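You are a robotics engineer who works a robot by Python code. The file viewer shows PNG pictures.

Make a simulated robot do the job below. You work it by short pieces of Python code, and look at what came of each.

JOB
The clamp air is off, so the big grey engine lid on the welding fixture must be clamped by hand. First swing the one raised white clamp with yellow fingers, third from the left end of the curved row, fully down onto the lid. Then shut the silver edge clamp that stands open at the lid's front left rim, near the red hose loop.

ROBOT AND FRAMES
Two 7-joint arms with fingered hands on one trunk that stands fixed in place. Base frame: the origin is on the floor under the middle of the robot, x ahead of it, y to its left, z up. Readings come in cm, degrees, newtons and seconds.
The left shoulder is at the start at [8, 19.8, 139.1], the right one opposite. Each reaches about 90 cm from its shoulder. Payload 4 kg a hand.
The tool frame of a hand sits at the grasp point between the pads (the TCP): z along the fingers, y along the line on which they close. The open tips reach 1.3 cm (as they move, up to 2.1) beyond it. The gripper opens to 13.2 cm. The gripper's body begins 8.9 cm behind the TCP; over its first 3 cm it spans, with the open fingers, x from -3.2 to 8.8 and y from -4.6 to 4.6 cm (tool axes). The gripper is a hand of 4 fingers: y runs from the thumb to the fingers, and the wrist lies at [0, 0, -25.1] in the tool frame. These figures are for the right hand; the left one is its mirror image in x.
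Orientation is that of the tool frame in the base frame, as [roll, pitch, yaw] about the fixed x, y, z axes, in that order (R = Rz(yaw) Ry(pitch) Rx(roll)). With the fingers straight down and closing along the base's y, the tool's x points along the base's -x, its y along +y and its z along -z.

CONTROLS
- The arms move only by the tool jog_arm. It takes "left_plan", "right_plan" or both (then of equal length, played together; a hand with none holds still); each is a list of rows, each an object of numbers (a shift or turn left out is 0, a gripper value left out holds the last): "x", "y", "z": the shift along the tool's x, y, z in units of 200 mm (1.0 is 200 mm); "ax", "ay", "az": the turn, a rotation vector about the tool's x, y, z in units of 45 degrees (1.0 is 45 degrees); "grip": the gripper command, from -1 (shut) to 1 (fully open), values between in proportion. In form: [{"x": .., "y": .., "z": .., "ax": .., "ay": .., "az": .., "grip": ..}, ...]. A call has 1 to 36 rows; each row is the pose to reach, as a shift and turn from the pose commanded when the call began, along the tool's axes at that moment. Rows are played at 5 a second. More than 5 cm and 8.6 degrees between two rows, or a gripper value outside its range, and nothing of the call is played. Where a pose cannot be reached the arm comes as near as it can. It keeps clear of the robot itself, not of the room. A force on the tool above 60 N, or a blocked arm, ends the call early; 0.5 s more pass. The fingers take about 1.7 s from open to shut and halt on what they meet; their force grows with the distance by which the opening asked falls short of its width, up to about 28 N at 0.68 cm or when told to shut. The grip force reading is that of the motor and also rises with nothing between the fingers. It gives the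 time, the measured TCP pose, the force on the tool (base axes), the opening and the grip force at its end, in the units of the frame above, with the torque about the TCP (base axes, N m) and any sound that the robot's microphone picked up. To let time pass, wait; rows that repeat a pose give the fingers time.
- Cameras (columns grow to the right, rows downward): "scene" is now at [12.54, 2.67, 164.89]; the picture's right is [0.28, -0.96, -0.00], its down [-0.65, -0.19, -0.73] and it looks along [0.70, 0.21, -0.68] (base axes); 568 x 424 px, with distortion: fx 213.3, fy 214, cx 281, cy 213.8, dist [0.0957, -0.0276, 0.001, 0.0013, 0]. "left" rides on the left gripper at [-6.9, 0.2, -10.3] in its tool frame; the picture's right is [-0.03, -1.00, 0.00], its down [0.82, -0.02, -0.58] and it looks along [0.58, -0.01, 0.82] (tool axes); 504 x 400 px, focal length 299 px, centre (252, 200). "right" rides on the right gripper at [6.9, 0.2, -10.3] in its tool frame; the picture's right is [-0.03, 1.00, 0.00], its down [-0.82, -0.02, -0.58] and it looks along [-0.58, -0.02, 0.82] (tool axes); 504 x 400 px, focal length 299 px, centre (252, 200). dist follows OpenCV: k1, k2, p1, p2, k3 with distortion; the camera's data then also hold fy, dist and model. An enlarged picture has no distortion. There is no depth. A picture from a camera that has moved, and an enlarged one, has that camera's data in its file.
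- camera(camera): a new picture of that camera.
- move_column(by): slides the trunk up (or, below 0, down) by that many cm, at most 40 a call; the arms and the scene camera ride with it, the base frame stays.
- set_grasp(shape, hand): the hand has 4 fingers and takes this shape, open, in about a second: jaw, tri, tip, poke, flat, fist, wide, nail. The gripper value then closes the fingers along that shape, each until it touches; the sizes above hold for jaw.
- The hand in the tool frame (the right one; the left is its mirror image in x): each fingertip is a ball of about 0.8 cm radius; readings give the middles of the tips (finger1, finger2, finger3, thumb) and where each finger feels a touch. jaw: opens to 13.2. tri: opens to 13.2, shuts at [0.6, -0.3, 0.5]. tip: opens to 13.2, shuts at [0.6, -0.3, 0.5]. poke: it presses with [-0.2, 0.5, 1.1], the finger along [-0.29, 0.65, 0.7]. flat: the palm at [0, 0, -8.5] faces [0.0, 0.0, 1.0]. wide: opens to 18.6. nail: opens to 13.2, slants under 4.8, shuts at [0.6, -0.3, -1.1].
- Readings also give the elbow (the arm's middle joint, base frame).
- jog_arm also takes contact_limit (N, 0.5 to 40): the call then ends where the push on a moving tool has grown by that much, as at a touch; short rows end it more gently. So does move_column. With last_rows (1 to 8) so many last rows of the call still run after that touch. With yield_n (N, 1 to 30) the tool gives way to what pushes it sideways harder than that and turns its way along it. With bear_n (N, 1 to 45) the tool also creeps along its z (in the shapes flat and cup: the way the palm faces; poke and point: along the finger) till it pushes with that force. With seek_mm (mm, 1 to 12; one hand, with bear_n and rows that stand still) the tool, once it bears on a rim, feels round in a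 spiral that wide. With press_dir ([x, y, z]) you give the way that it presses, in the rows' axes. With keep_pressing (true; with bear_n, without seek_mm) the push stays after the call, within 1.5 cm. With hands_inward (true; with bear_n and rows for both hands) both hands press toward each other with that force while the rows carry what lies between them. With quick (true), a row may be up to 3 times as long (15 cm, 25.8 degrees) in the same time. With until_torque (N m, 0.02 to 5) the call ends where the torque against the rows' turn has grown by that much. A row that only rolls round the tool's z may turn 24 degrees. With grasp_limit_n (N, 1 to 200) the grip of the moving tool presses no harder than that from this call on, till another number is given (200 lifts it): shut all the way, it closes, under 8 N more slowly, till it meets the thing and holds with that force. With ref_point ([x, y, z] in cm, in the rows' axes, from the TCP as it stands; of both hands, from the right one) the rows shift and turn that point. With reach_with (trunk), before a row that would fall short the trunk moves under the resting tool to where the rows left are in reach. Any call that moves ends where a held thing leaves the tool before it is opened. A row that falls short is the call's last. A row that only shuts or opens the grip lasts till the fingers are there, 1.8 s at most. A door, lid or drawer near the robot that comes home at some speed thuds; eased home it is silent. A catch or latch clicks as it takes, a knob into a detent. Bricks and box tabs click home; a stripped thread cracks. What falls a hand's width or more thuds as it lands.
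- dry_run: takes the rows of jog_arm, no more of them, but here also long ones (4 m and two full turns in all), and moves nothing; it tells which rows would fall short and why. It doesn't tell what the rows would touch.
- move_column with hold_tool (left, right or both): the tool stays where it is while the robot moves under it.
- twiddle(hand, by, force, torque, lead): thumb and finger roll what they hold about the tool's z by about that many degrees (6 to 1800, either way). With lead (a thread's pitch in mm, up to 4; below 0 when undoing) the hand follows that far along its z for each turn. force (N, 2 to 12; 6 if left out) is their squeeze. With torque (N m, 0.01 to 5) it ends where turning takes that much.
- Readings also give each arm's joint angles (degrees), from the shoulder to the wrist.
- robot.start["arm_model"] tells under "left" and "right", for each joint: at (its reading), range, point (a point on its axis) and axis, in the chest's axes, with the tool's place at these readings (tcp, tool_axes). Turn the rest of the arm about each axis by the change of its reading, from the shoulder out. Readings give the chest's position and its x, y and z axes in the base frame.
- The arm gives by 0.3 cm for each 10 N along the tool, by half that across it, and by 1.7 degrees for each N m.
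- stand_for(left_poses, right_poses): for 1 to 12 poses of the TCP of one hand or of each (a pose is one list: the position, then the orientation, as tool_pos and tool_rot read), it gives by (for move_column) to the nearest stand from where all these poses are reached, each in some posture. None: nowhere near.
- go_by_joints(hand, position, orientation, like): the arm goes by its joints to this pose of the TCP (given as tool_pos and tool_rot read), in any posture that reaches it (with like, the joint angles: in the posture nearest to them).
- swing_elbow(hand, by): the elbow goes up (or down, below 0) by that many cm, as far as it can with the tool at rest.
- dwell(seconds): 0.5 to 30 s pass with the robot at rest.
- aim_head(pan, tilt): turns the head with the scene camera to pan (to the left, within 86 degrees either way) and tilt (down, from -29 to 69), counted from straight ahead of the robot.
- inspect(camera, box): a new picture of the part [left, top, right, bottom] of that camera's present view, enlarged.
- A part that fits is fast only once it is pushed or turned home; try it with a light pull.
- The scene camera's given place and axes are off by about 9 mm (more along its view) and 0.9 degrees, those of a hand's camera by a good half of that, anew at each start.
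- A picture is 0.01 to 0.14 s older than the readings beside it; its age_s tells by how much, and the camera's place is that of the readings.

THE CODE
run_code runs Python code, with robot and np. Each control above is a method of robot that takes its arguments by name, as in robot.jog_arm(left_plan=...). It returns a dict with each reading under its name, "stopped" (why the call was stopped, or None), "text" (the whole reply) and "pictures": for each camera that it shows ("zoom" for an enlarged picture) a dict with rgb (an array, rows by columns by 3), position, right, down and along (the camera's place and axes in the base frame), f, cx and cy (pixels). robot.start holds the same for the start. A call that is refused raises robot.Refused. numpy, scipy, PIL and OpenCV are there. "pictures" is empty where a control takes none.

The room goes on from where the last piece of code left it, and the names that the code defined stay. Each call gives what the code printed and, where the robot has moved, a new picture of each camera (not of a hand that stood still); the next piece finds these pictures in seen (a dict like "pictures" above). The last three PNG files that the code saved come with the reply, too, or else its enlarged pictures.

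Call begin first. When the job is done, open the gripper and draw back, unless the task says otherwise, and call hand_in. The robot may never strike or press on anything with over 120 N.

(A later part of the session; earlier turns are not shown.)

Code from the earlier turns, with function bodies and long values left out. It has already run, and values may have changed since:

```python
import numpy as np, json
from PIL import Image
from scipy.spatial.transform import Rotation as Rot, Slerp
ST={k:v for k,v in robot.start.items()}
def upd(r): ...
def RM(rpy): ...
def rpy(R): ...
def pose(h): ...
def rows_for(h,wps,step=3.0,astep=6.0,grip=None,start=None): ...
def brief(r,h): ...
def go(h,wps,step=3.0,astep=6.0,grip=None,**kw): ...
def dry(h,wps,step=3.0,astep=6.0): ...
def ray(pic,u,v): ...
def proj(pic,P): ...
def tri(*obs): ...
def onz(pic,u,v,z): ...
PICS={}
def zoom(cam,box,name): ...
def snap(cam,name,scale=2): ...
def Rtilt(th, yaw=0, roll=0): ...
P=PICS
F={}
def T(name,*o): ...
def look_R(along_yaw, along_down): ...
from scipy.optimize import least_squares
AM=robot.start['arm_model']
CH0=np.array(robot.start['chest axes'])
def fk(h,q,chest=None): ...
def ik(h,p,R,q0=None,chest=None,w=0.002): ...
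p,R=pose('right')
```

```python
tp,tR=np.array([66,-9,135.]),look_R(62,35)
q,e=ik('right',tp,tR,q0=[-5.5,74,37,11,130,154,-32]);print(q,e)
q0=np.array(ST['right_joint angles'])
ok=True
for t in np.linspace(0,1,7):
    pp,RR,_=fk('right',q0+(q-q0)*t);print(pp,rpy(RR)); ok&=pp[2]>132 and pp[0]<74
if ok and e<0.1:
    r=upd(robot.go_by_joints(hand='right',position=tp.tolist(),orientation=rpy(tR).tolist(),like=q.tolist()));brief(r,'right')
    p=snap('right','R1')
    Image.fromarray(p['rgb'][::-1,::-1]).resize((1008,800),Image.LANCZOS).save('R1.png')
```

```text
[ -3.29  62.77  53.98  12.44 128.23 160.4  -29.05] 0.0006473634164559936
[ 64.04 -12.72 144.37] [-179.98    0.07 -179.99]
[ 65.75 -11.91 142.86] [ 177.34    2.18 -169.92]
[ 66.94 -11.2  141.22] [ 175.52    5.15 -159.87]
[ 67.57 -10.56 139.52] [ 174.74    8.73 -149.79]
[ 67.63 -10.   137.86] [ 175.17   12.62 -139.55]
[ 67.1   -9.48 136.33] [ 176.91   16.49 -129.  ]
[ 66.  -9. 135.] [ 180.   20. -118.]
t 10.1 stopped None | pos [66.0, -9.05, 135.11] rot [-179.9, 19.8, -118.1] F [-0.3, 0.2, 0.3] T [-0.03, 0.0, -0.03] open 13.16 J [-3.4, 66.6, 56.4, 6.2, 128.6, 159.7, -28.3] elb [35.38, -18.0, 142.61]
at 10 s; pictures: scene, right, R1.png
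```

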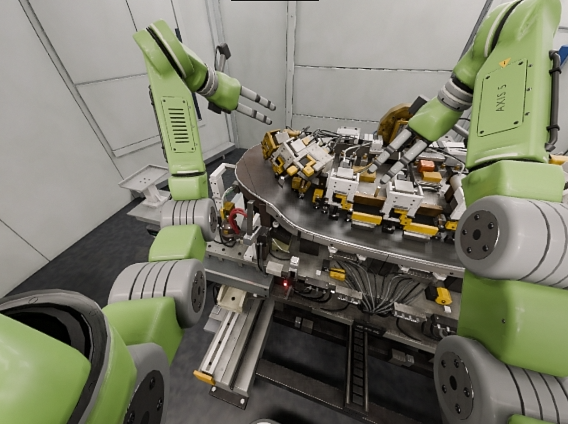

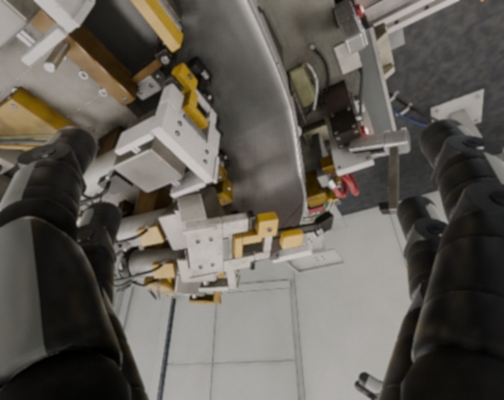

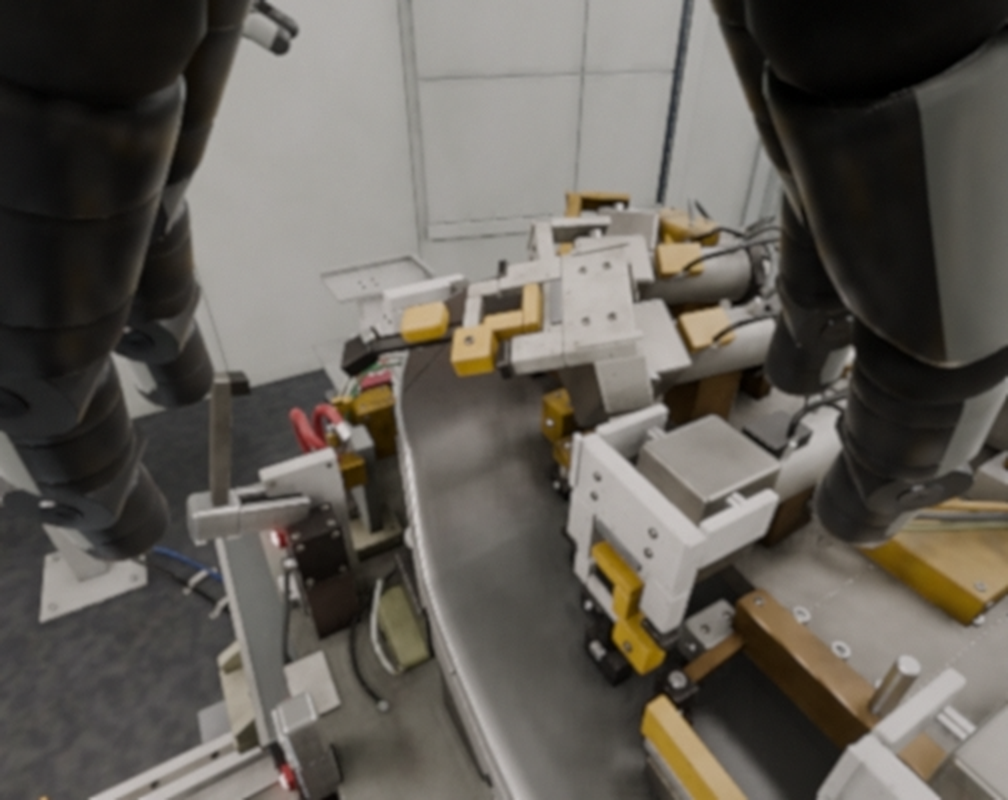

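```python
def flip(p):
    q=dict(p);q['rgb']=p['rgb'][::-1,::-1].copy();H,W=p['rgb'].shape[:2]
    q['right']=-np.array(p['right']);q['down']=-np.array(p['down']);q['cx']=W-1-p['cx'];q['cy']=H-1-p['cy'];return q
def scaled(p,s):
    q=dict(p);im=Image.fromarray(p['rgb']);q['rgb']=np.array(im.resize((int(im.width*s),int(im.height*s)),Image.LANCZOS))
    q['f']=p['f']*s;q['cx']=(p['cx']+.5)*s-.5;q['cy']=(p['cy']+.5)*s-.5
    if 'fy' in p:q['fy']=p['fy']*s
    return q
def zat(cam,X,half,name,s=1.5):
    p=robot.camera(camera=cam)['pictures'][cam];c=proj(p,X);H,W=p['rgb'].shape[:2]
    hw,hh=half,half*H/W
    l=int(np.clip(c[0]-hw,0,W-2*hw));t=int(np.clip(c[1]-hh,0,H-2*hh))
    z=robot.inspect(camera=cam,box=[l,t,int(l+2*hw),int(t+2*hh)])['pictures']['zoom']
    if cam=='right':z=flip(z)
    z=scaled(z,s);PICS[name]=z;Image.fromarray(z['rgb']).save(name+'.png');return z
print(ST['chest position'],ST['left_tool_pos'])
zat('right',[82,15,120],110,'R1a',2)
zat('right',[68,29,108],80,'R1b',2)
zat('scene',[68,29,106],40,'S4b',1.6)
for n in('b1','b2','b3','b4','ybolt','ypad','silver'):print(n,proj(P['R1a'],F[n]))
```

```text
[0.41, 0.03, 136.85] [72.49, 31.89, 141.82]
b1 [673.41 189.75]
b2 [623.26 207.15]
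b3 [687.63 303.14]
b4 [631.86 319.14]
ybolt [366.45 358.9 ]
ypad [262.73 311.74]
silver [121.65 328.63]
at 10 s; pictures: R1a.png, R1b.png, S4b.png
```

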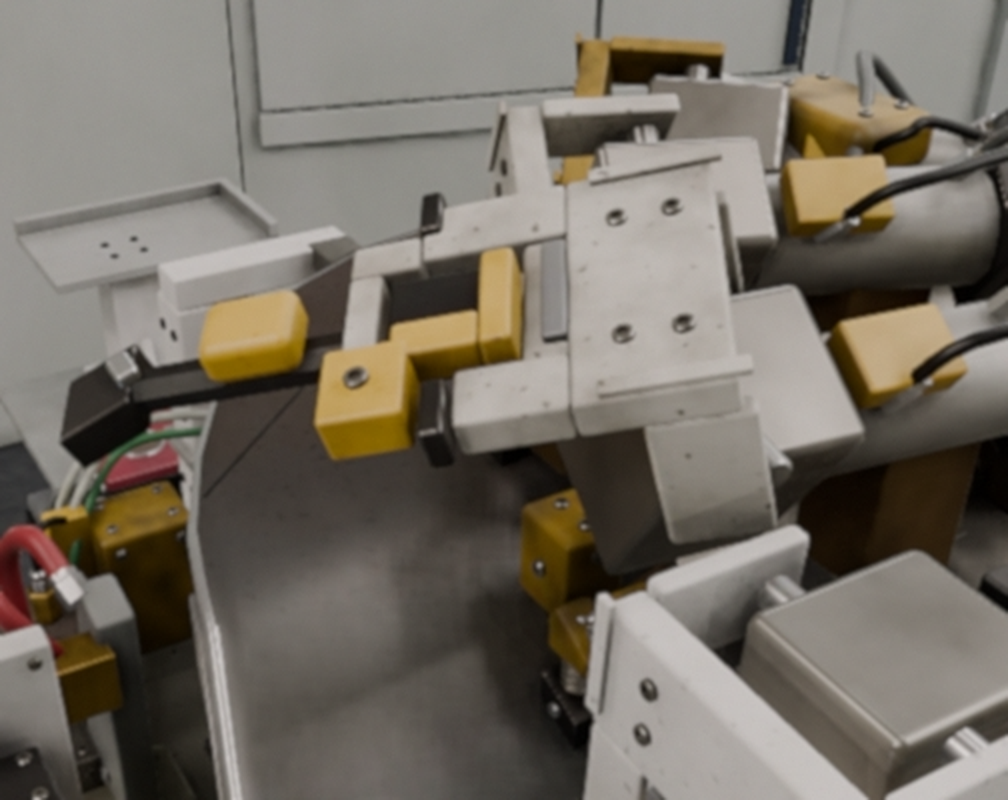

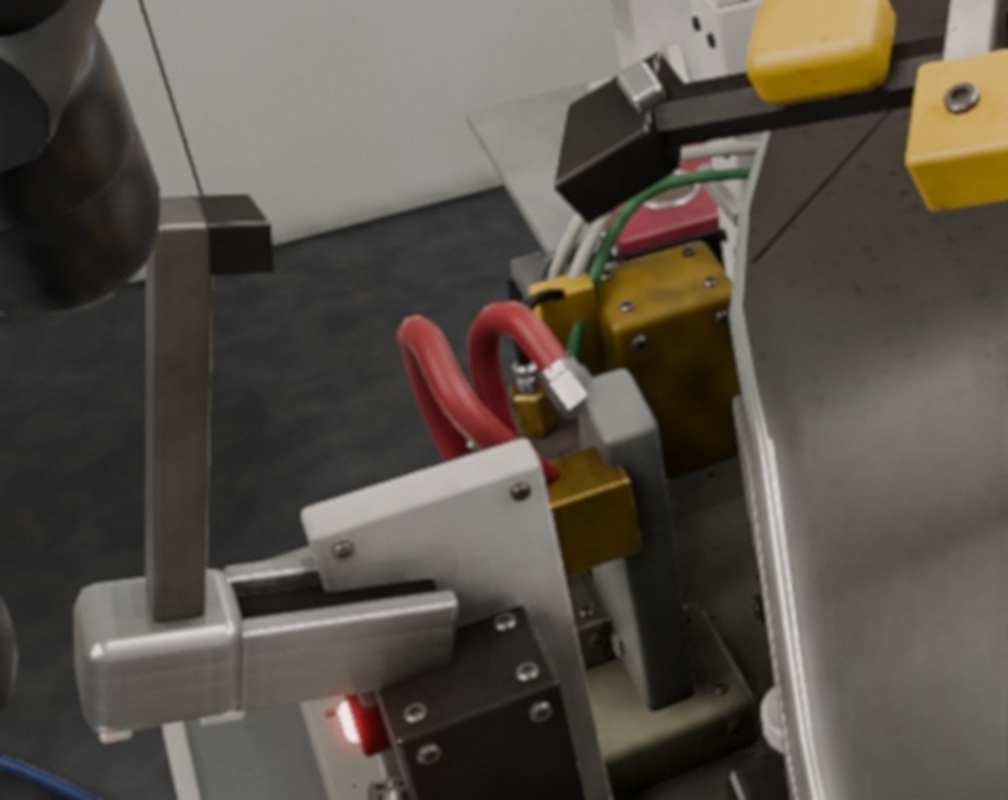

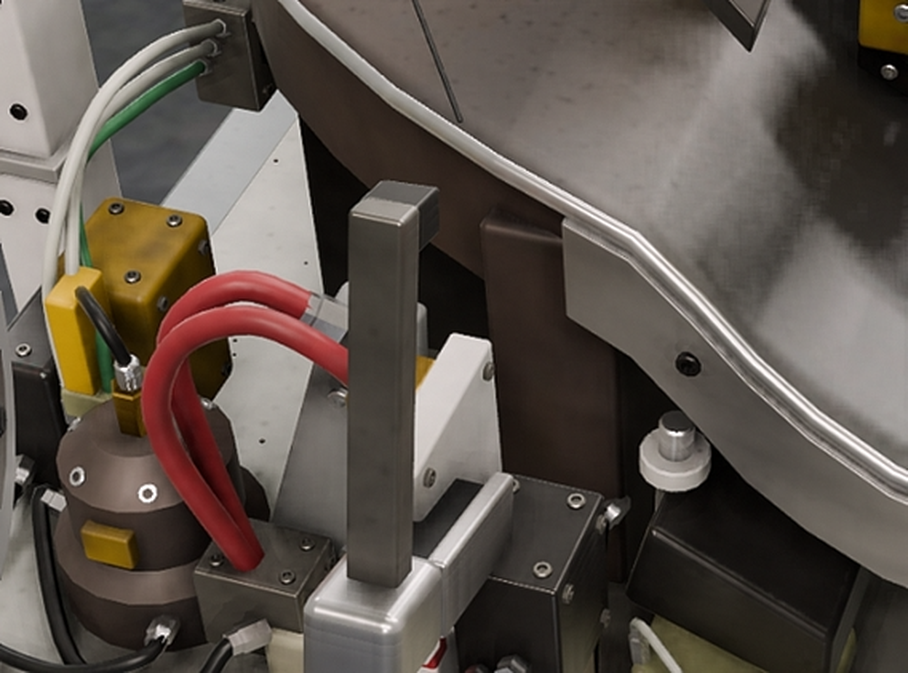

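```python
T('b1',('L2z',357,137),('L3z',240,104),('R1a',671,206))
T('b2',('L2z',341,161),('L3z',229,133),('R1a',616,217))
T('b3',('L2z',426,191),('L3z',322,145),('R1a',684,323))
T('b4',('L2z',410,214),('L3z',312,174),('R1a',623,333))
T('ybolt',('L2z',353,330),('L3z',295,310),('R1a',356,377))
T('ypad',('L2z',255,347),('L3z',196,355),('R1a',249,319))
T('silver',('L2y',143,342),('L3',671/2,494/2),('R1a',120,364))
a=(F['b3']+F['b4']-F['b1']-F['b2']);a/=np.linalg.norm(a)
d=(F['b2']+F['b4']-F['b1']-F['b3']);d-=a*(a@d);d/=np.linalg.norm(d);n=np.cross(d,a)
print(a,d,n)
M=(F['b1']+F['b3'])/2
o,v=ray(P['R1a'],775,460)
for lat in (3,3.5,4,4.5):
    X=o+v*((M-o)@a+lat)/(v@a);print(lat,X,'d',(X-M)@d,'n',(X-M)@n,'centre',X-a*lat)
# edge clamp
T('ebolt1',('R1b',343,550),('L1a',184,202))
T('ebolt2',('R1b',520,491),('L1a',173,117))
T('box1',('R1b',505,622),('L1a',205,132))
T('box2',('R1b',527,671),('L1a',241,132))
T('box3',('R1b',415,712),('L1a',244,184))
T('padtopfront',('R1b',271,224),('L0z',258,297),('L1a',164,257))
T('postjoint',('R1b',208,226),('L0z',252,340),('L1a',161,290))
T('armend',('R1b',455,598),('L0z',326,174),('L1a',218,160))
T('armblock',('R1b',97,650),('L0z',326,328),('L1a',218,305))
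T('postbase',('R1b',155,620),('L0z',317,309),('L1a',206,284))
```

```text
b1 [ 87.51  13.69 125.96] [0.02 0.22 0.24]
b2 [ 86.16  14.65 125.52] [0.04 0.23 0.24]
b3 [ 84.86   9.4  124.51] [0.01 0.27 0.27]
b4 [ 83.5   10.38 124.1 ] [0.04 0.26 0.29]
ybolt [ 76.67  13.89 122.88] [0.04 0.3  0.34]
ypad [ 75.69  19.53 122.52] [0.05 0.32 0.33]
silver [ 72.01  21.83 120.78] [0.1  0.37 0.38]
[-0.51 -0.82 -0.27] [-0.79  0.57 -0.24] [-0.35 -0.09  0.93]
3 [ 88.3    8.67 118.95] d -1.7630884509550548 n -6.331682367945311 centre [ 89.82  11.12 119.77]
3.5 [ 87.83   8.21 119.35] d -1.7520792326697685 n -5.747309892040263 centre [ 89.6   11.08 120.31]
4 [ 87.36   7.76 119.76] d -1.7410700143844842 n -5.1629374161352155 centre [ 89.38  11.03 120.85]
4.5 [ 86.89   7.3  120.16] d -1.7300607960992018 n -4.578564940230167 centre [ 89.17  10.98 121.39]
ebolt1 [ 62.64  30.51 102.86] [0.01 0.01]
ebolt2 [ 68.    30.55 102.88] [0.13 0.13]
box1 [66.46 29.39 98.86] [0.13 0.13]
box2 [66.49 26.9  98.87] [0.09 0.09]
box3 [63.03 26.91 98.9 ] [0.09 0.09]
padtopfront [ 63.3   28.85 115.43] [0.09 0.16 0.1 ]
postjoint [ 61.66  29.16 115.85] [0.15 0.15 0.07]
armend [ 65.1   28.16 101.64] [0.1  0.12 0.04]
armblock [ 55.64  28.71 103.79] [0.05 0.1  0.06]
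postbase [ 57.15  29.28 103.75] [0.14 0.2  0.13]
at 10 s; pictures: none, as the robot has not moved
```

```python
T('presserfoot',('L3',596/2,375/2),('R1a',555,711))
T('yblkbolt',('L3',592/2,353/2),('L2',523/2,379/2))
r=upd(robot.set_grasp(shape='tri',hand='left'));print(r['left_fingertips'])
r=upd(robot.jog_arm(left_plan=[{'grip':-1}]*3));brief(r,'left');print(r['left_fingertips'],r['left_grasp_force'])
H=np.array([89.5,11.05,120.5])
def rotH(X,deg,H_=None,a_=None):
    H_=H if H_ is None else H_;a_=a if a_ is None else a_
    return H_+Rot.from_rotvec(a_*np.radians(deg)).apply(np.array(X)-H_)
q=None
for ang,th,yaw in [(0,35,0),(20,42,0),(40,50,0),(60,58,0),(70,60,0)]:
    X=rotH(F['ypad'],ang);R=Rtilt(th,yaw);q,e=ik('left',X-R[:,2]*1.3,R,q0=q);print(ang,X,rotH(F['silver'],ang),q,round(e,2));print(fk('left',q)[2][2:].round(0).tolist())
snap('left','L4')
```

```text
presserfoot [ 87.39  17.92 101.37] [0.3 0.3]
yblkbolt [ 86.85  19.92 109.34] [0.22 0.22]
[[-1.79, 7.38, 0.47], [1.75, 7.39, 0.53], [1.73, -7.37, 0.48], [-1.77, -7.4, 0.51]]
t 16.9 stopped None | pos [72.52, 31.9, 141.8] rot [-179.8, 56.9, 164.6] F [0.4, 0.0, 0.1] T [0.01, -0.01, -0.03] open 0.02 J [22.1, 64.7, 10.4, 82.9, 163.4, 132.5, -152.3] elb [38.34, 31.92, 128.75]
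   > left joints allow a turn about the tool's z of: [20.0, -320.0]
[[-1.83, 0.47, 0.54], [1.83, 0.52, 0.54], [1.78, -0.44, 0.44], [-1.8, -0.34, 0.44]] 27.3
0 [ 75.69  19.53 122.52] [ 72.01  21.83 120.78] [  -0.24   56.17    6.06   78.35  130.31  133.8  -139.38] 0.0
[[22.0, 20.0, 128.0], [38.0, 20.0, 123.0], [47.0, 20.0, 128.0], [61.0, 20.0, 144.0], [65.0, 20.0, 138.0]]
20 [ 76.77  20.68 117.07] [ 74.    22.87 114.01] [   1.05   46.9     2.82   86.24  142.44  115.22 -128.97] 0.0
[[20.0, 20.0, 125.0], [35.0, 20.0, 117.0], [45.0, 20.0, 122.0], [59.0, 21.0, 137.0], [64.0, 21.0, 132.0]]
40 [ 79.41  20.73 112.06] [ 77.85  22.48 108.02] [   1.09   41.54   -1.7    86.84  153.66   91.53 -118.08] 0.0
[[19.0, 20.0, 124.0], [33.0, 20.0, 114.0], [43.0, 20.0, 117.0], [59.0, 21.0, 129.0], [65.0, 21.0, 125.0]]
60 [ 83.3   19.65 108.08] [ 83.12  20.72 103.53] [  -0.11   41.68   -6.63   79.58  161.75   66.44 -108.01] 0.0
[[19.0, 20.0, 124.0], [32.0, 20.0, 113.0], [42.0, 20.0, 113.0], [61.0, 20.0, 122.0], [67.0, 20.0, 118.0]]
70 [ 85.57  18.73 106.63] [ 86.09  19.39 102.04] [  -1.25   46.59  -11.85   73.86  163.     56.85 -103.29] 0.16
[[20.0, 19.0, 125.0], [33.0, 19.0, 114.0], [43.0, 19.0, 113.0], [63.0, 19.0, 120.0], [69.0, 19.0, 116.0]]
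at 17 s; pictures: scene, left, L4.png
```

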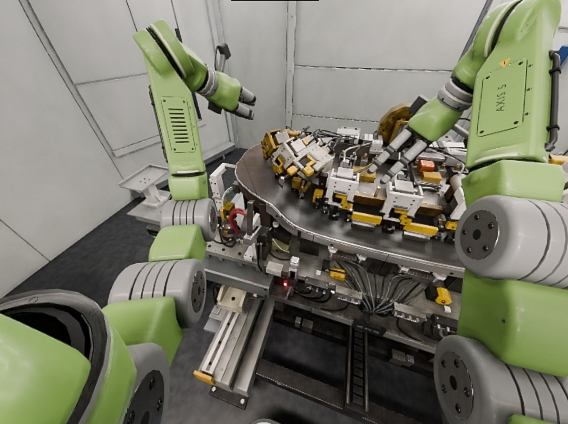

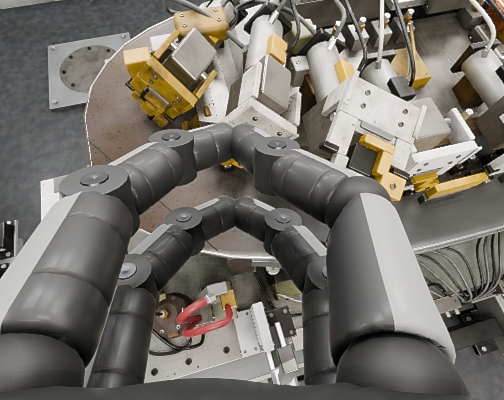

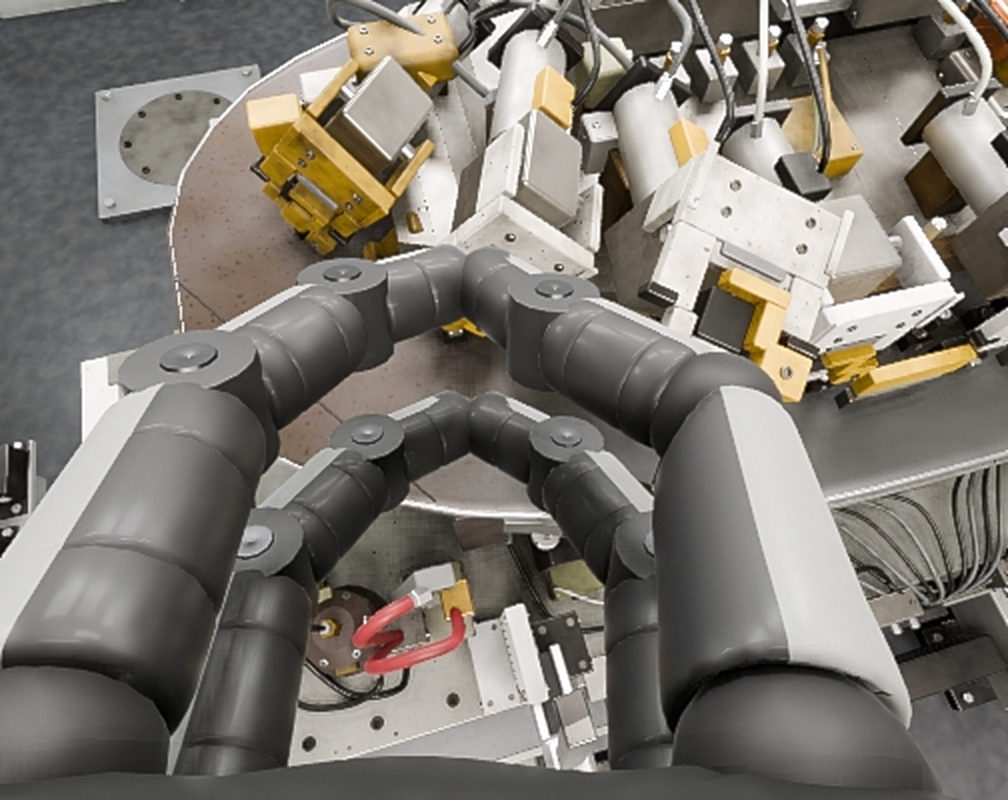

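```python
r=upd(robot.set_grasp(shape='jaw',hand='left'))
r=upd(robot.jog_arm(left_plan=[{'grip':-1}]*2,grasp_limit_n=15));print(r['left_fingertips'],r['left_grasp_force'])
T('wbar',('L2z',291,297),('L3z',216,291),('R1a',366,312))
T('blk',('L2z',313,262),('L3z',227,251))
cLo=np.array([1.8,0,0.47]);cUp=np.array([-1.83,0,0.54])
def tcp_for(X,R,c): return np.array(X)-R@c
R=Rtilt(30,0)
tp=tcp_for(F['ypad']+n*(0.8+4),R,cLo);print(tp)
p,_=pose('left')
wp=[([72,22,138],Rtilt(40,0)),(tp,R)]
d_=dry('left',wp)
if 'every row' in d_['text']:
    go('left',wp)
    zat('right',[77,18,124],110,'R2a',1.6);zat('scene',[77,18,124],45,'S5a',1.5)
```

```text
[[-1.73, 0.52, 0.47], [1.78, 0.47, 0.57], [1.84, -0.53, 0.62], [-1.83, -0.45, 0.45]] 14.7
wbar [ 78.68  17.4  122.9 ] [0.08 0.28 0.21]
blk [ 80.74  16.1  123.31] [0.1 0.1]
[ 75.31  19.09 128.29]
every row is in reach
left fingertips at the last pose, as now bent (base frame): [[77.1, 19.7, 128.7], [74.0, 19.7, 126.8], [74.0, 18.7, 126.8], [77.1, 18.7, 128.7]]
t 25.8 stopped None | pos [75.24, 19.01, 128.06] rot [179.8, 30.0, -179.9] F [-0.2, -1.2, 0.1] T [0.02, 0.03, -0.03] open 0.0 J [-0.9, 58.3, 18.3, 62.7, 125.2, 140.2, -143.4] elb [39.26, 19.28, 129.37]
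   > left joints allow a turn about the tool's z of: [30.0, -320.0]
at 26 s; pictures: scene, left, R2a.png, S5a.png
```

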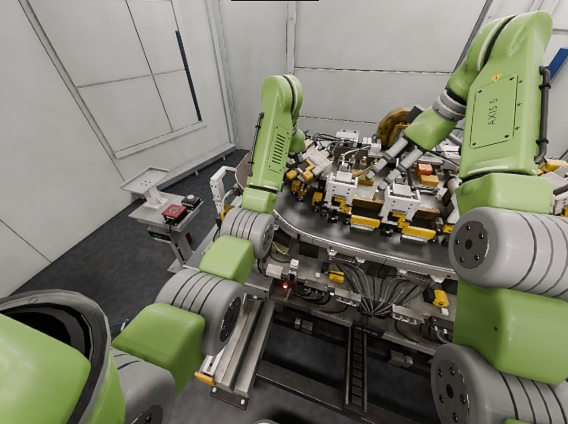

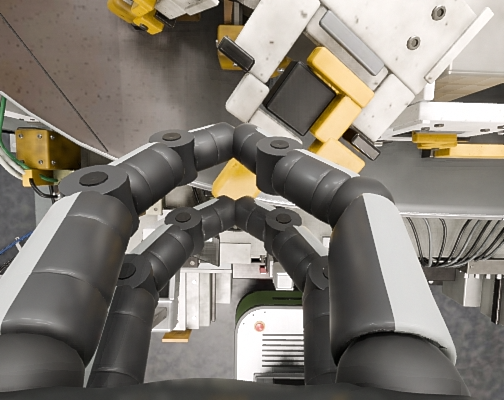

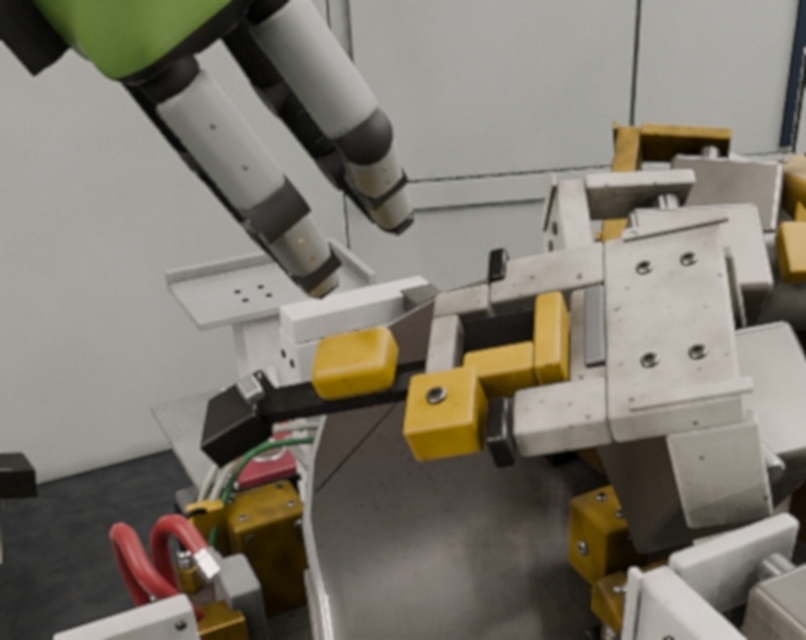

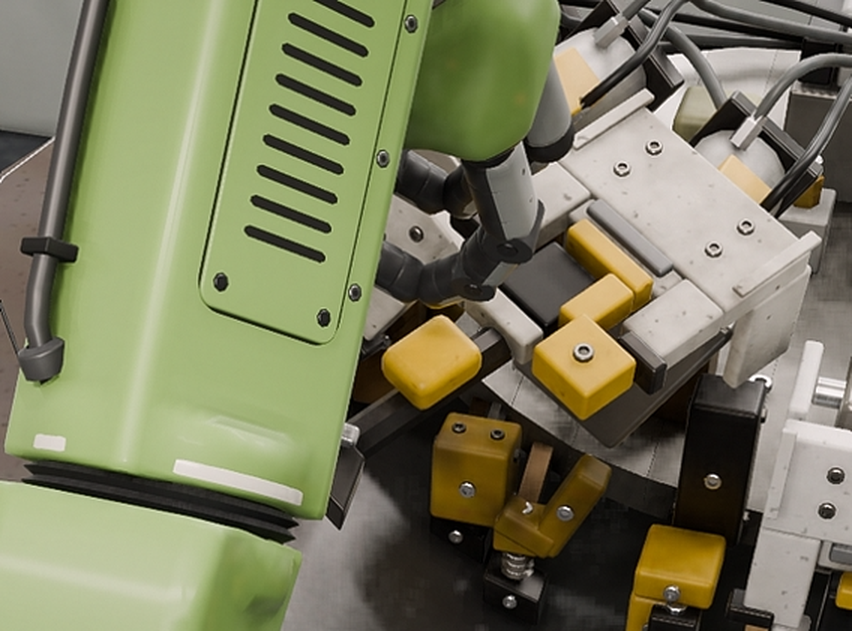

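```python
def Ra(deg): return Rot.from_rotvec(a*np.radians(deg)).as_matrix()
R=Rtilt(30,0)
tp=tcp_for(F['ypad']+n*(0.8-0.6),R,cLo)
r=go('left',[(tp,R)],step=0.6,contact_limit=4)
print(r['text'])
zat('right',[77,18,122],110,'R3a',1.6)
```

```text
t 27.9 stopped stopped in row 8 (left hand): the force on the tool changed by as much as was asked; the commanded pose now lies on the row's line, as far along as the tool got | pos [76.7, 19.32, 125.36] rot [-179.8, 29.9, -179.8] F [-0.5, 0.4, 0.7] T [-0.02, 0.0, -0.01] open 0.0 J [-0.4, 58.2, 14.5, 62.6, 130.7, 133.1, -138.6] elb [39.54, 19.46, 128.2]
   > left joints allow a turn about the tool's z of: [40.0, -310.0]
   > stopped in row 8 (left hand): the force on the tool changed by as much as was asked; the commanded pose now lies on the row's line, as far along as the tool got
time: 27.9
left_tool_pos: [76.7, 19.32, 125.36]
left_tool_rot: [-179.8, 29.9, -179.8]
left_contact_force: [-0.5, 0.4, 0.7]
left_ft_torque: [-0.02, 0.0, -0.01]
left_opening: 0.0
left_grasp_force: 15.2
left_shape: jaw
left_fingertips: [[-1.73, 0.52, 0.47], [1.76, 0.55, 0.46], [1.84, -0.53, 0.62], [-1.83, -0.45, 0.45]]
left_joint angles: [-0.4, 58.2, 14.5, 62.6, 130.7, 133.1, -138.6]
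left_elbow: [39.54, 19.46, 128.2]
right_tool_pos: [66.18, -9.11, 134.91]
right_tool_rot: [180.0, 19.8, -118.2]
right_contact_force: [0.5, 0.7, -0.4]
right_ft_torque: [-0.01, 0.0, 0.0]
right_opening: 13.16
right_grasp_force: 0.0
right_shape: jaw
right_fingertips: [[1.76, 7.44, 0.44], [-1.86, 7.45, 0.52], [-1.75, -7.37, 0.49], [1.85, -7.39, 0.5]]
right_joint angles: [-3.4, 62.3, 58.6, 8.3, 129.1, 159.1, -27.8]
right_elbow: [35.38, -17.97, 142.18]
left joints allow a turn about the tool's z of: [40.0, -310.0]
trunk travel left (down, up): [-79.5, 4.5]
chest position: [0.51, 0.02, 138.52]
chest axes: [[1.0, -0.0001, -0.0047], [0.0001, 1.0, -0.0001], [0.0047, 0.0001, 1.0]]
head pan, tilt: [16.5, 42.6]
stopped in row 8 (left hand): the force on the tool changed by as much as was asked; the commanded pose now lies on the row's line, as far along as the tool got
at 28 s; pictures: scene, left, R3a.png
```

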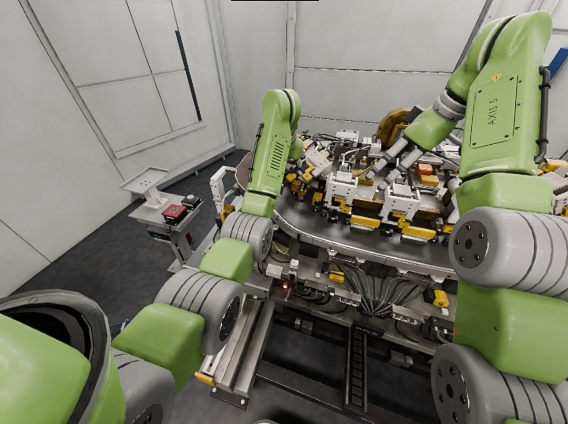

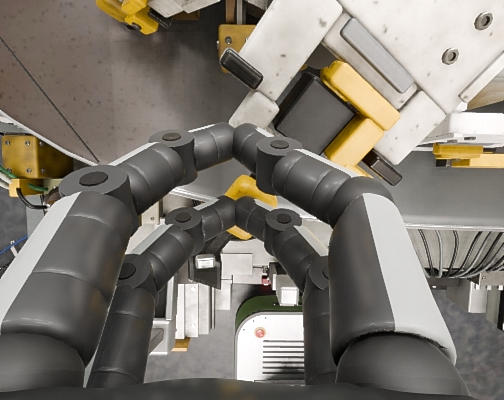

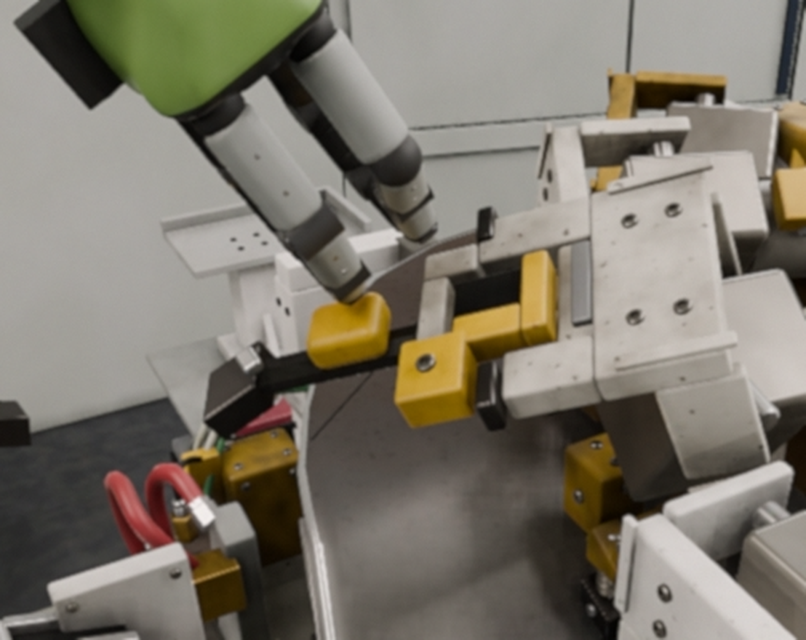

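```python
def ang_est(name,obs,bias=np.zeros(2)):
    def f(x): return np.concatenate([proj(P[name],rotH(F[k],x[0]))+x[1:3]-np.array(uv) for k,uv in obs.items()])
    s=least_squares(f,[10,0,0]);print(name,'angle',s.x,'res',s.fun.round(1));return s.x[0]
ang_est('R2a',dict(ybolt=(436,395),b1=(688,259),b2=(644,268),b3=(697,352),b4=(650,360),silver=(248,386)))
ang_est('R3a',dict(ybolt=(426,362),b1=(674,210),b2=(630,221),b3=(682,306),b4=(635,317),silver=(250,358)))
def push_pose(phi,off=0.8):
    th=30+ (phi/65)*25; R=Rtilt(th,0)
    X=rotH(F['ypad']+n*off,phi)
    return tcp_for(X,R,cLo),R
wp=[push_pose(x) for x in (3,6,9,12,15,18)]
r=go('left',wp,step=0.9,contact_limit=15)
zat('right',[78,18,119],110,'R4a',1.6)
```

```text
R2a angle [-0.46 -6.3   7.05] res [ 1.9 -0.8 -1.9  0.8 -1.6  0.7  0.5  0.3 -0.6  0.1  1.7 -1.1]
R3a angle [ 3.57 -5.84  4.38] res [ 1.5 -2.4 -2.   2.3 -0.9  2.5  0.4 -0.9  0.1 -1.7  0.9  0.2]
t 30.8 stopped None | pos [77.01, 20.86, 119.72] rot [-179.7, 36.9, -179.9] F [-1.3, 0.4, 1.5] T [-0.01, -0.01, 0.0] open 0.0 J [1.2, 47.4, 12.1, 73.4, 141.2, 118.1, -130.6] elb [36.95, 20.17, 122.04]
   > left joints allow a turn about the tool's z of: [40.0, -300.0]
at 31 s; pictures: scene, left, R4a.png
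```

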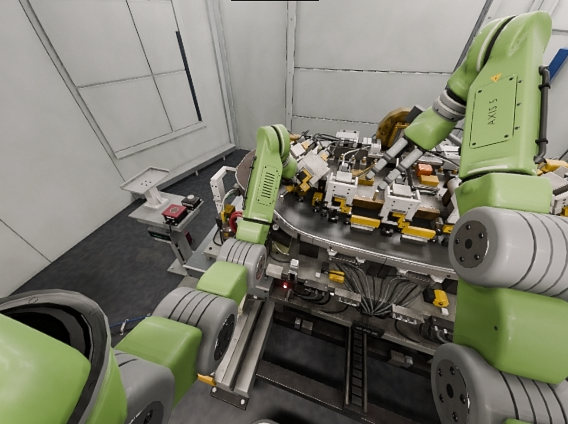

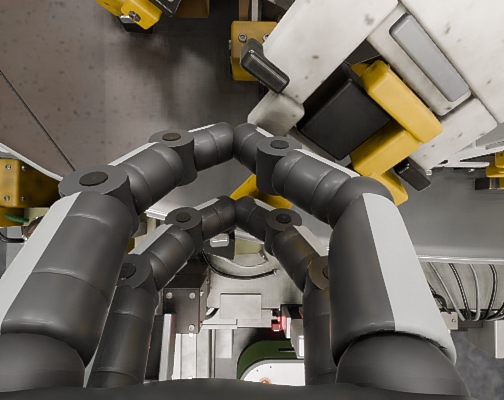

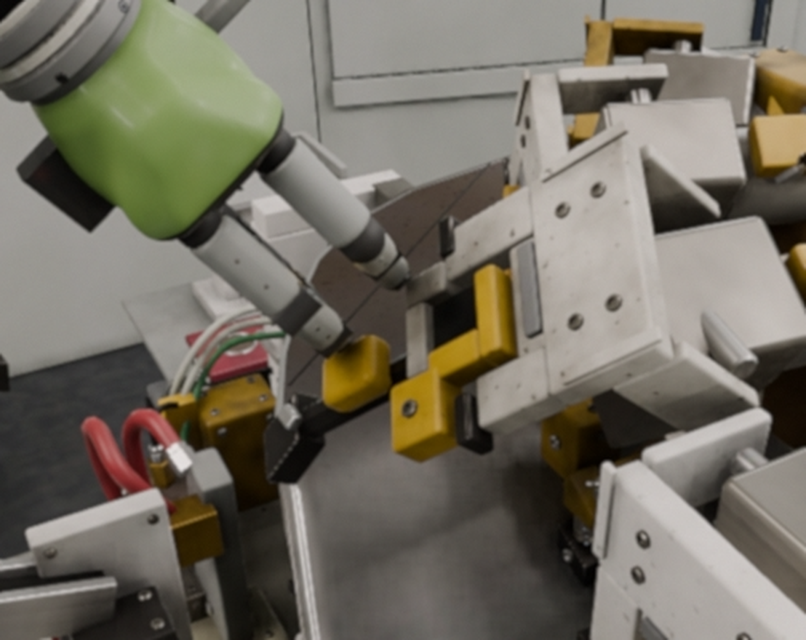

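```python
OBS={'R2a':dict(ybolt=(436,395),b1=(688,259),b2=(644,268),b3=(697,352),b4=(650,360),silver=(248,386)),
'R3a':dict(ybolt=(426,362),b1=(674,210),b2=(630,221),b3=(682,306),b4=(635,317),silver=(250,358)),
'R4a':dict(ybolt=(409,408),b1=(598,189),b2=(562,209),b3=(614,302),b4=(575,322),silver=(285,414))}
ang_est('R4a',OBS['R4a'])
def fit():
    names=list(OBS)
    def f(x):
        H_=H+x[0]*d+x[1]*n; a_=a+x[2]*d+x[3]*n;a_/=np.linalg.norm(a_);out=[x[:2]*0.5,x[2:4]*10]
        for i,nm in enumerate(names):
            ph=0 if i==0 else x[5+i]
            for k,uv in OBS[nm].items(): out.append(proj(P[nm],rotH(F[k],ph,H_,a_))+x[4:6]-np.array(uv))
        return np.concatenate(out)
    s=least_squares(f,np.r_[0,0,0,0,-6,6,[20]*(len(names)-1)]);print(s.x,np.abs(s.fun).max());return s.x
fit()
wp=[push_pose(x) for x in np.arange(21,37,3)]
r=go('left',wp,step=0.9,contact_limit=15)
zat('right',[80,18,114],110,'R5a',1.6)
```

```text
R4a angle [24.25 -8.5  18.13] res [ -6.  -10.7   5.2  10.4   6.5  11.3  -3.7 -10.3  -3.2 -10.3   1.2   9.7]
[ 1.18 -0.   -0.47  0.01 -5.83  4.99  3.43 27.69] 4.713202920025156
t 33.4 stopped None | pos [79.2, 21.28, 115.14] rot [-180.0, 44.1, -179.9] F [-2.0, 3.1, 1.9] T [0.0, -0.07, 0.06] open 0.0 J [1.4, 42.7, 7.6, 75.9, 150.7, 98.7, -121.3] elb [34.51, 20.52, 118.32]
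   > left joints allow a turn about the tool's z of: [50.0, -290.0]
at 33 s; pictures: scene, left, R5a.png
```

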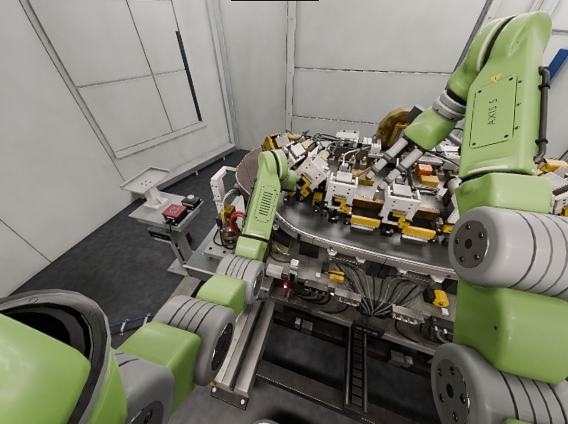

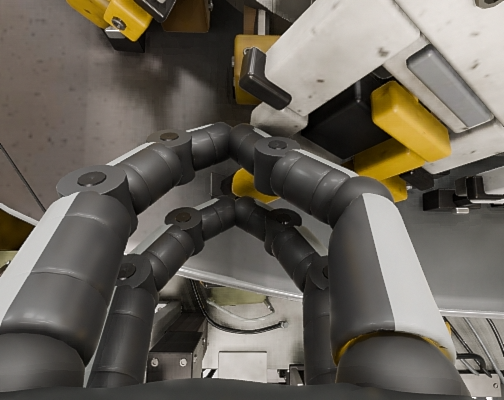

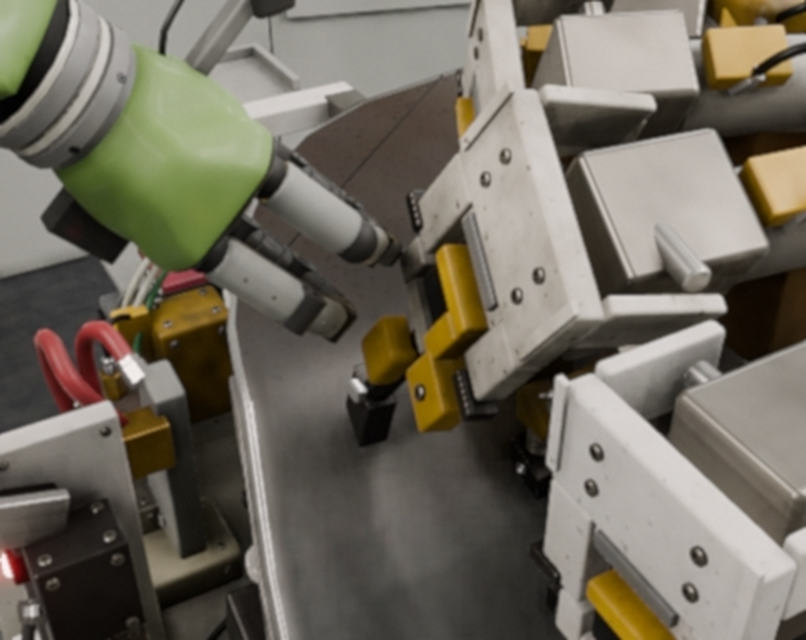

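```python
OBS['R5a']=dict(ybolt=(420,392),b1=(505,156),b2=(486,179),b3=(539,275),b4=(517,295),silver=(356,386))
fit()
zat('scene',[83,15,114],36,'S6a',1.6)
zoom('left',[200,0,504,240],'L6z')
```

```text
[ 1.48 -0.03 -0.47 -0.   -5.35  5.42  3.46 28.09 55.72] 4.6644900045972095
at 33 s; pictures: S6a.png, L6z.png
```

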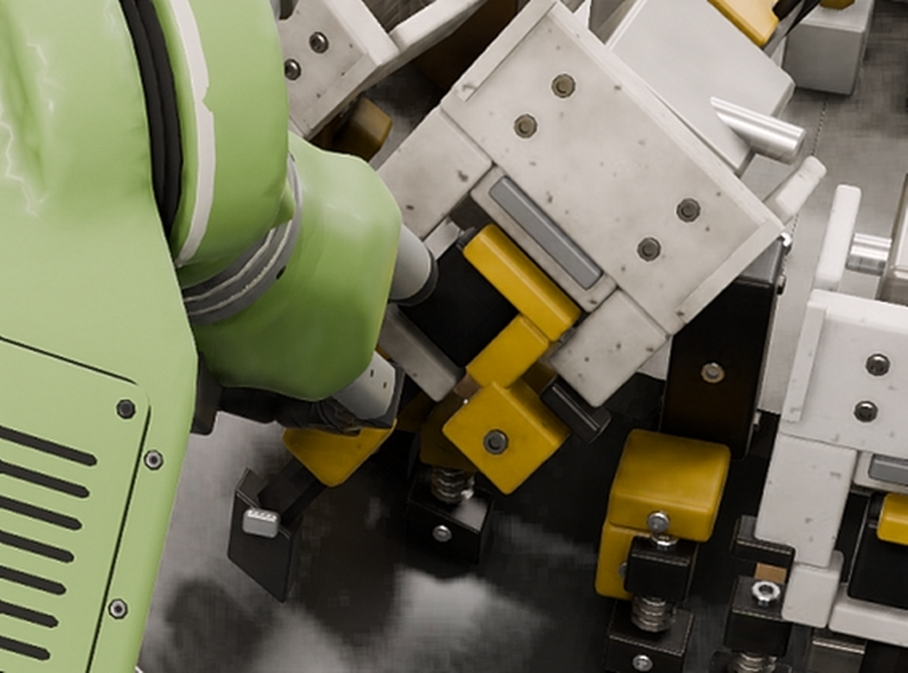

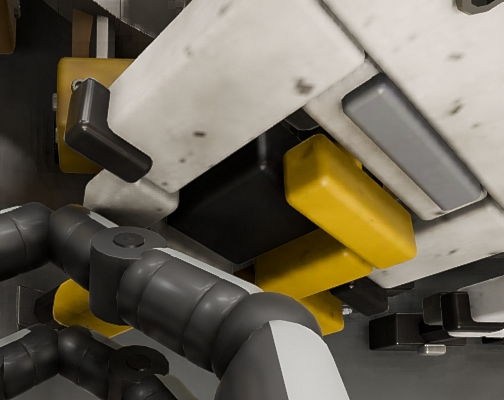

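```python
x=fit()
H2=H+x[0]*d+x[1]*n;a2=a+x[2]*d+x[3]*n;a2/=np.linalg.norm(a2);print(H2,a2)
def rot2(X,ph):return rotH(X,ph,H2,a2)
def R2(ph):return Rot.from_rotvec(a2*np.radians(ph)).as_matrix()
T('wcorner',('L2z',259,262),('L3z',174,262))
for ph in (55.7,60,65,70,75,80,85):
    print(ph,'pad',rot2(F['ypad'],ph),'bar',rot2(F['wbar'],ph),'corner',rot2(F['wcorner'],ph),'silver',rot2(F['silver'],ph),'n',R2(ph)@n,'b1',rot2(F['b1'],ph))
p,R=pose('left');print('up',p+R@cUp,'lo',p+R@cLo,'cam',p+R@np.array([-8.8,0,-8.9]))
print(fk('left',ST['left_joint angles'])[2])
print(proj(P['L6z'],rot2(F['ypad'],55.7)),proj(P['L6z'],rot2(F['wbar'],55.7)),proj(P['L6z'],rot2(F['wcorner'],55.7)))
```

```text
[ 1.48 -0.03 -0.47 -0.   -5.35  5.42  3.46 28.09 55.72] 4.6644900045972095
[ 88.35  11.89 120.11] [-0.13 -0.98 -0.15]
wcorner [ 80.49  19.35 123.95] [0.14 0.14]
55.7 pad [ 80.55  20.69 110.82] bar [ 81.57  18.45 113.57] corner [ 82.11  20.41 115.57] silver [ 80.25  22.91 106.73] n [-0.96  0.09  0.25] b1 [ 83.5  14.7 122.7]
60 pad [ 81.35  20.68 110.19] bar [ 82.15  18.46 113.03] corner [ 82.55  20.43 115.05] silver [ 81.38  22.87 106.07] n [-0.98  0.1   0.17] b1 [ 83.35  14.78 122.31]
65 pad [ 82.34  20.65 109.54] bar [ 82.86  18.46 112.45] corner [ 83.12  20.45 114.49] silver [ 82.75  22.79 105.41] n [-0.99  0.12  0.09] b1 [ 83.22  14.87 121.84]
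70 pad [ 83.39  20.6  108.97] bar [ 83.63  18.44 111.95] corner [ 83.74  20.45 113.97] silver [ 84.18  22.69 104.87] n [-0.99  0.13  0.  ] b1 [ 83.13  14.95 121.36]
75 pad [ 84.47  20.54 108.5 ] bar [ 84.43  18.4  111.5 ] corner [ 84.39  20.43 113.51] silver [ 85.64  22.57 104.46] n [-0.99  0.14 -0.08] b1 [ 83.09  15.03 120.88]
80 pad [ 85.6   20.45 108.12] bar [ 85.27  18.35 111.13] corner [ 85.09  20.41 113.11] silver [ 87.13  22.42 104.18] n [-0.97  0.15 -0.17] b1 [ 83.08  15.1  120.4 ]
85 pad [ 86.75  20.35 107.84] bar [ 86.13  18.28 110.84] corner [ 85.81  20.37 112.77] silver [ 88.64  22.25 104.02] n [-0.95  0.16 -0.25] b1 [ 83.12  15.17 119.91]
up [ 80.89  21.28 116.03] lo [ 78.23  21.28 113.55] cam [ 79.33  21.28 127.66]
[[  7.9   19.91 148.59]
 [  7.9   19.91 138.59]
 [ 19.29  20.18 126.25]
 [ 34.51  20.55 118.29]
 [ 44.51  20.8  121.16]
 [ 61.26  21.2  133.41]
 [ 66.12  21.21 128.38]]
[ 93.91 301.86] [174.24 249.24] [112.04 201.97]
at 33 s; pictures: none, as the robot has not moved
```

```python
def push2(phi,off=0.8,th=54,yaw=3):
    R=Rtilt(th,yaw);X=rot2(F['ypad']+n*off,phi);return tcp_for(X,R,cUp),R
p,R=pose('left')
wp=[(p+[-2.2,0,0.5],R),push2(55.7,3.0)]
wp2=[push2(x) for x in np.arange(54,76,3)]
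d_=dry('left',wp+wp2)
for w in (wp[1],wp2[-1]):
    q,e=ik('left',*w);print(w[0],q,e);print(fk('left',q)[2][2:].round(0).tolist())
if 'every row' in d_['text']:
    go('left',wp,step=1.2,astep=3,contact_limit=6)
    zat('right',[78,20,112],120,'R6a',1.8)
```

```text
every row is in reach
left fingertips at the last pose, as now bent (base frame): [[83.6, 21.0, 108.3], [81.5, 20.8, 105.4], [81.6, 19.8, 105.3], [83.6, 20.0, 108.4]]
[ 76.14  20.88 110.4 ] [  -0.1    28.15    5.6    88.74  154.11   81.15 -110.37] 0.00046793493236049635
[[16.0, 20.0, 124.0], [28.0, 20.0, 112.0], [38.0, 20.0, 114.0], [56.0, 20.0, 125.0], [61.0, 20.0, 121.0]]
[ 82.18  20.57 107.27] [  -0.41   39.44   -0.23   71.01  158.66   66.05 -104.15] 0.0006852428931209101
[[19.0, 20.0, 126.0], [32.0, 20.0, 115.0], [42.0, 20.0, 115.0], [62.0, 20.0, 122.0], [68.0, 20.0, 118.0]]
t 37.0 stopped None | pos [76.15, 20.68, 110.37] rot [180.0, 53.8, -177.6] F [-0.7, -0.5, -0.5] T [0.02, 0.0, 0.0] open 0.0 J [-0.1, 27.0, 6.7, 89.5, 154.2, 82.0, -111.2] elb [28.09, 19.79, 111.57]
   > left joints allow a turn about the tool's z of: [60.0, -280.0]
at 37 s; pictures: scene, left, R6a.png
```

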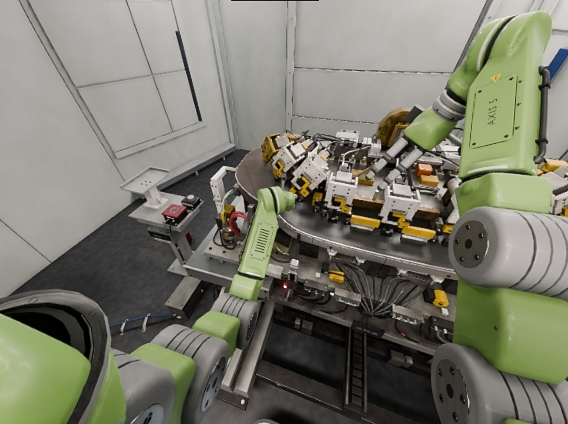

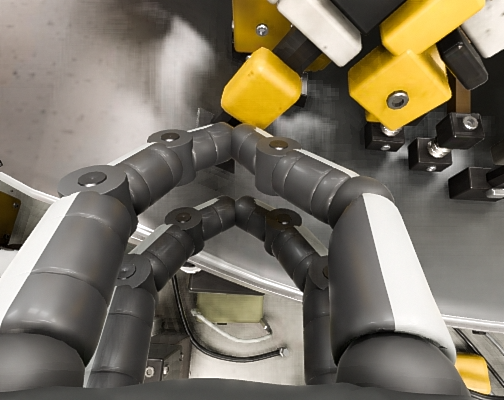

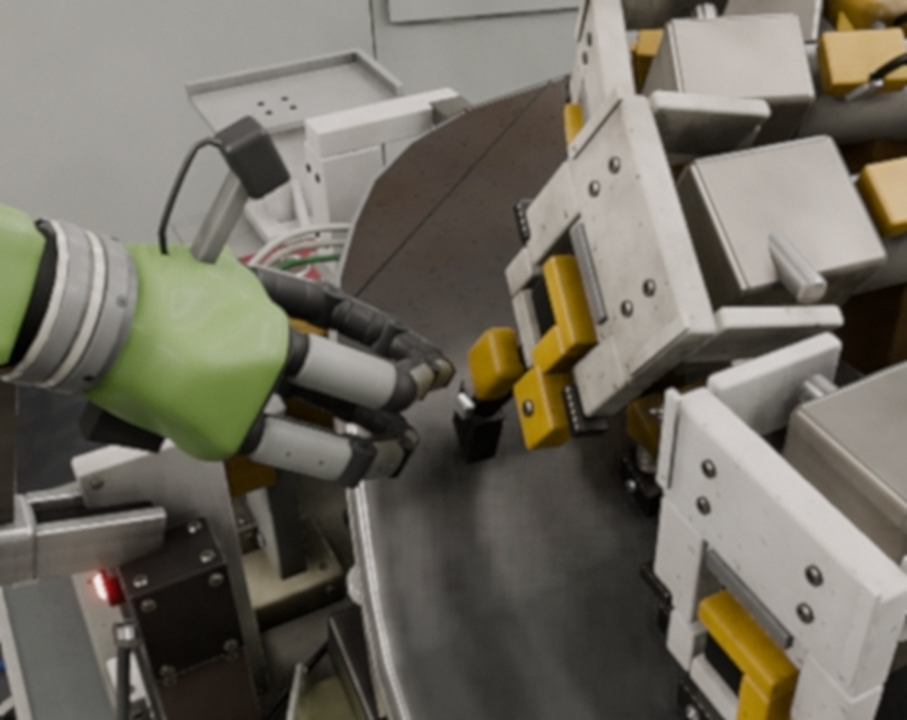

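```python
L=seen['left'];p,R=pose('left')
print(proj(L,p+R@cUp),proj(L,p+R@cLo),proj(L,rot2(F['ypad'],55.7)),proj(L,rot2(F['ybolt'],55.7)))
wp=[(push2(x)[0]+[0,-0.25,0.1],push2(x)[1]) for x in np.arange(52,79,2)]
r=go('left',wp,step=0.6,contact_limit=14)
zat('right',[82,20,111],90,'R7a',1.8)
```

```text
[250.38 143.3 ] [248.72 216.67] [255.27  93.98] [393.89  97.4 ]
t 40.1 stopped stopped in row 13 (left hand): the force on the tool changed by as much as was asked; the commanded pose now lies on the row's line, as far along as the tool got | pos [80.02, 20.04, 108.21] rot [-179.8, 54.4, -176.7] F [-8.1, 0.2, 0.9] T [0.02, -0.09, -0.01] open 0.0 J [-0.8, 33.8, 2.9, 78.5, 156.4, 71.6, -105.6] elb [30.48, 19.39, 113.23]
   > left joints allow a turn about the tool's z of: [60.0, -270.0]
   > heard: click
   > stopped in row 13 (left hand): the force on the tool changed by as much as was asked; the commanded pose now lies on the row's line, as far along as the tool got
at 40 s; pictures: scene, left, R7a.png
```

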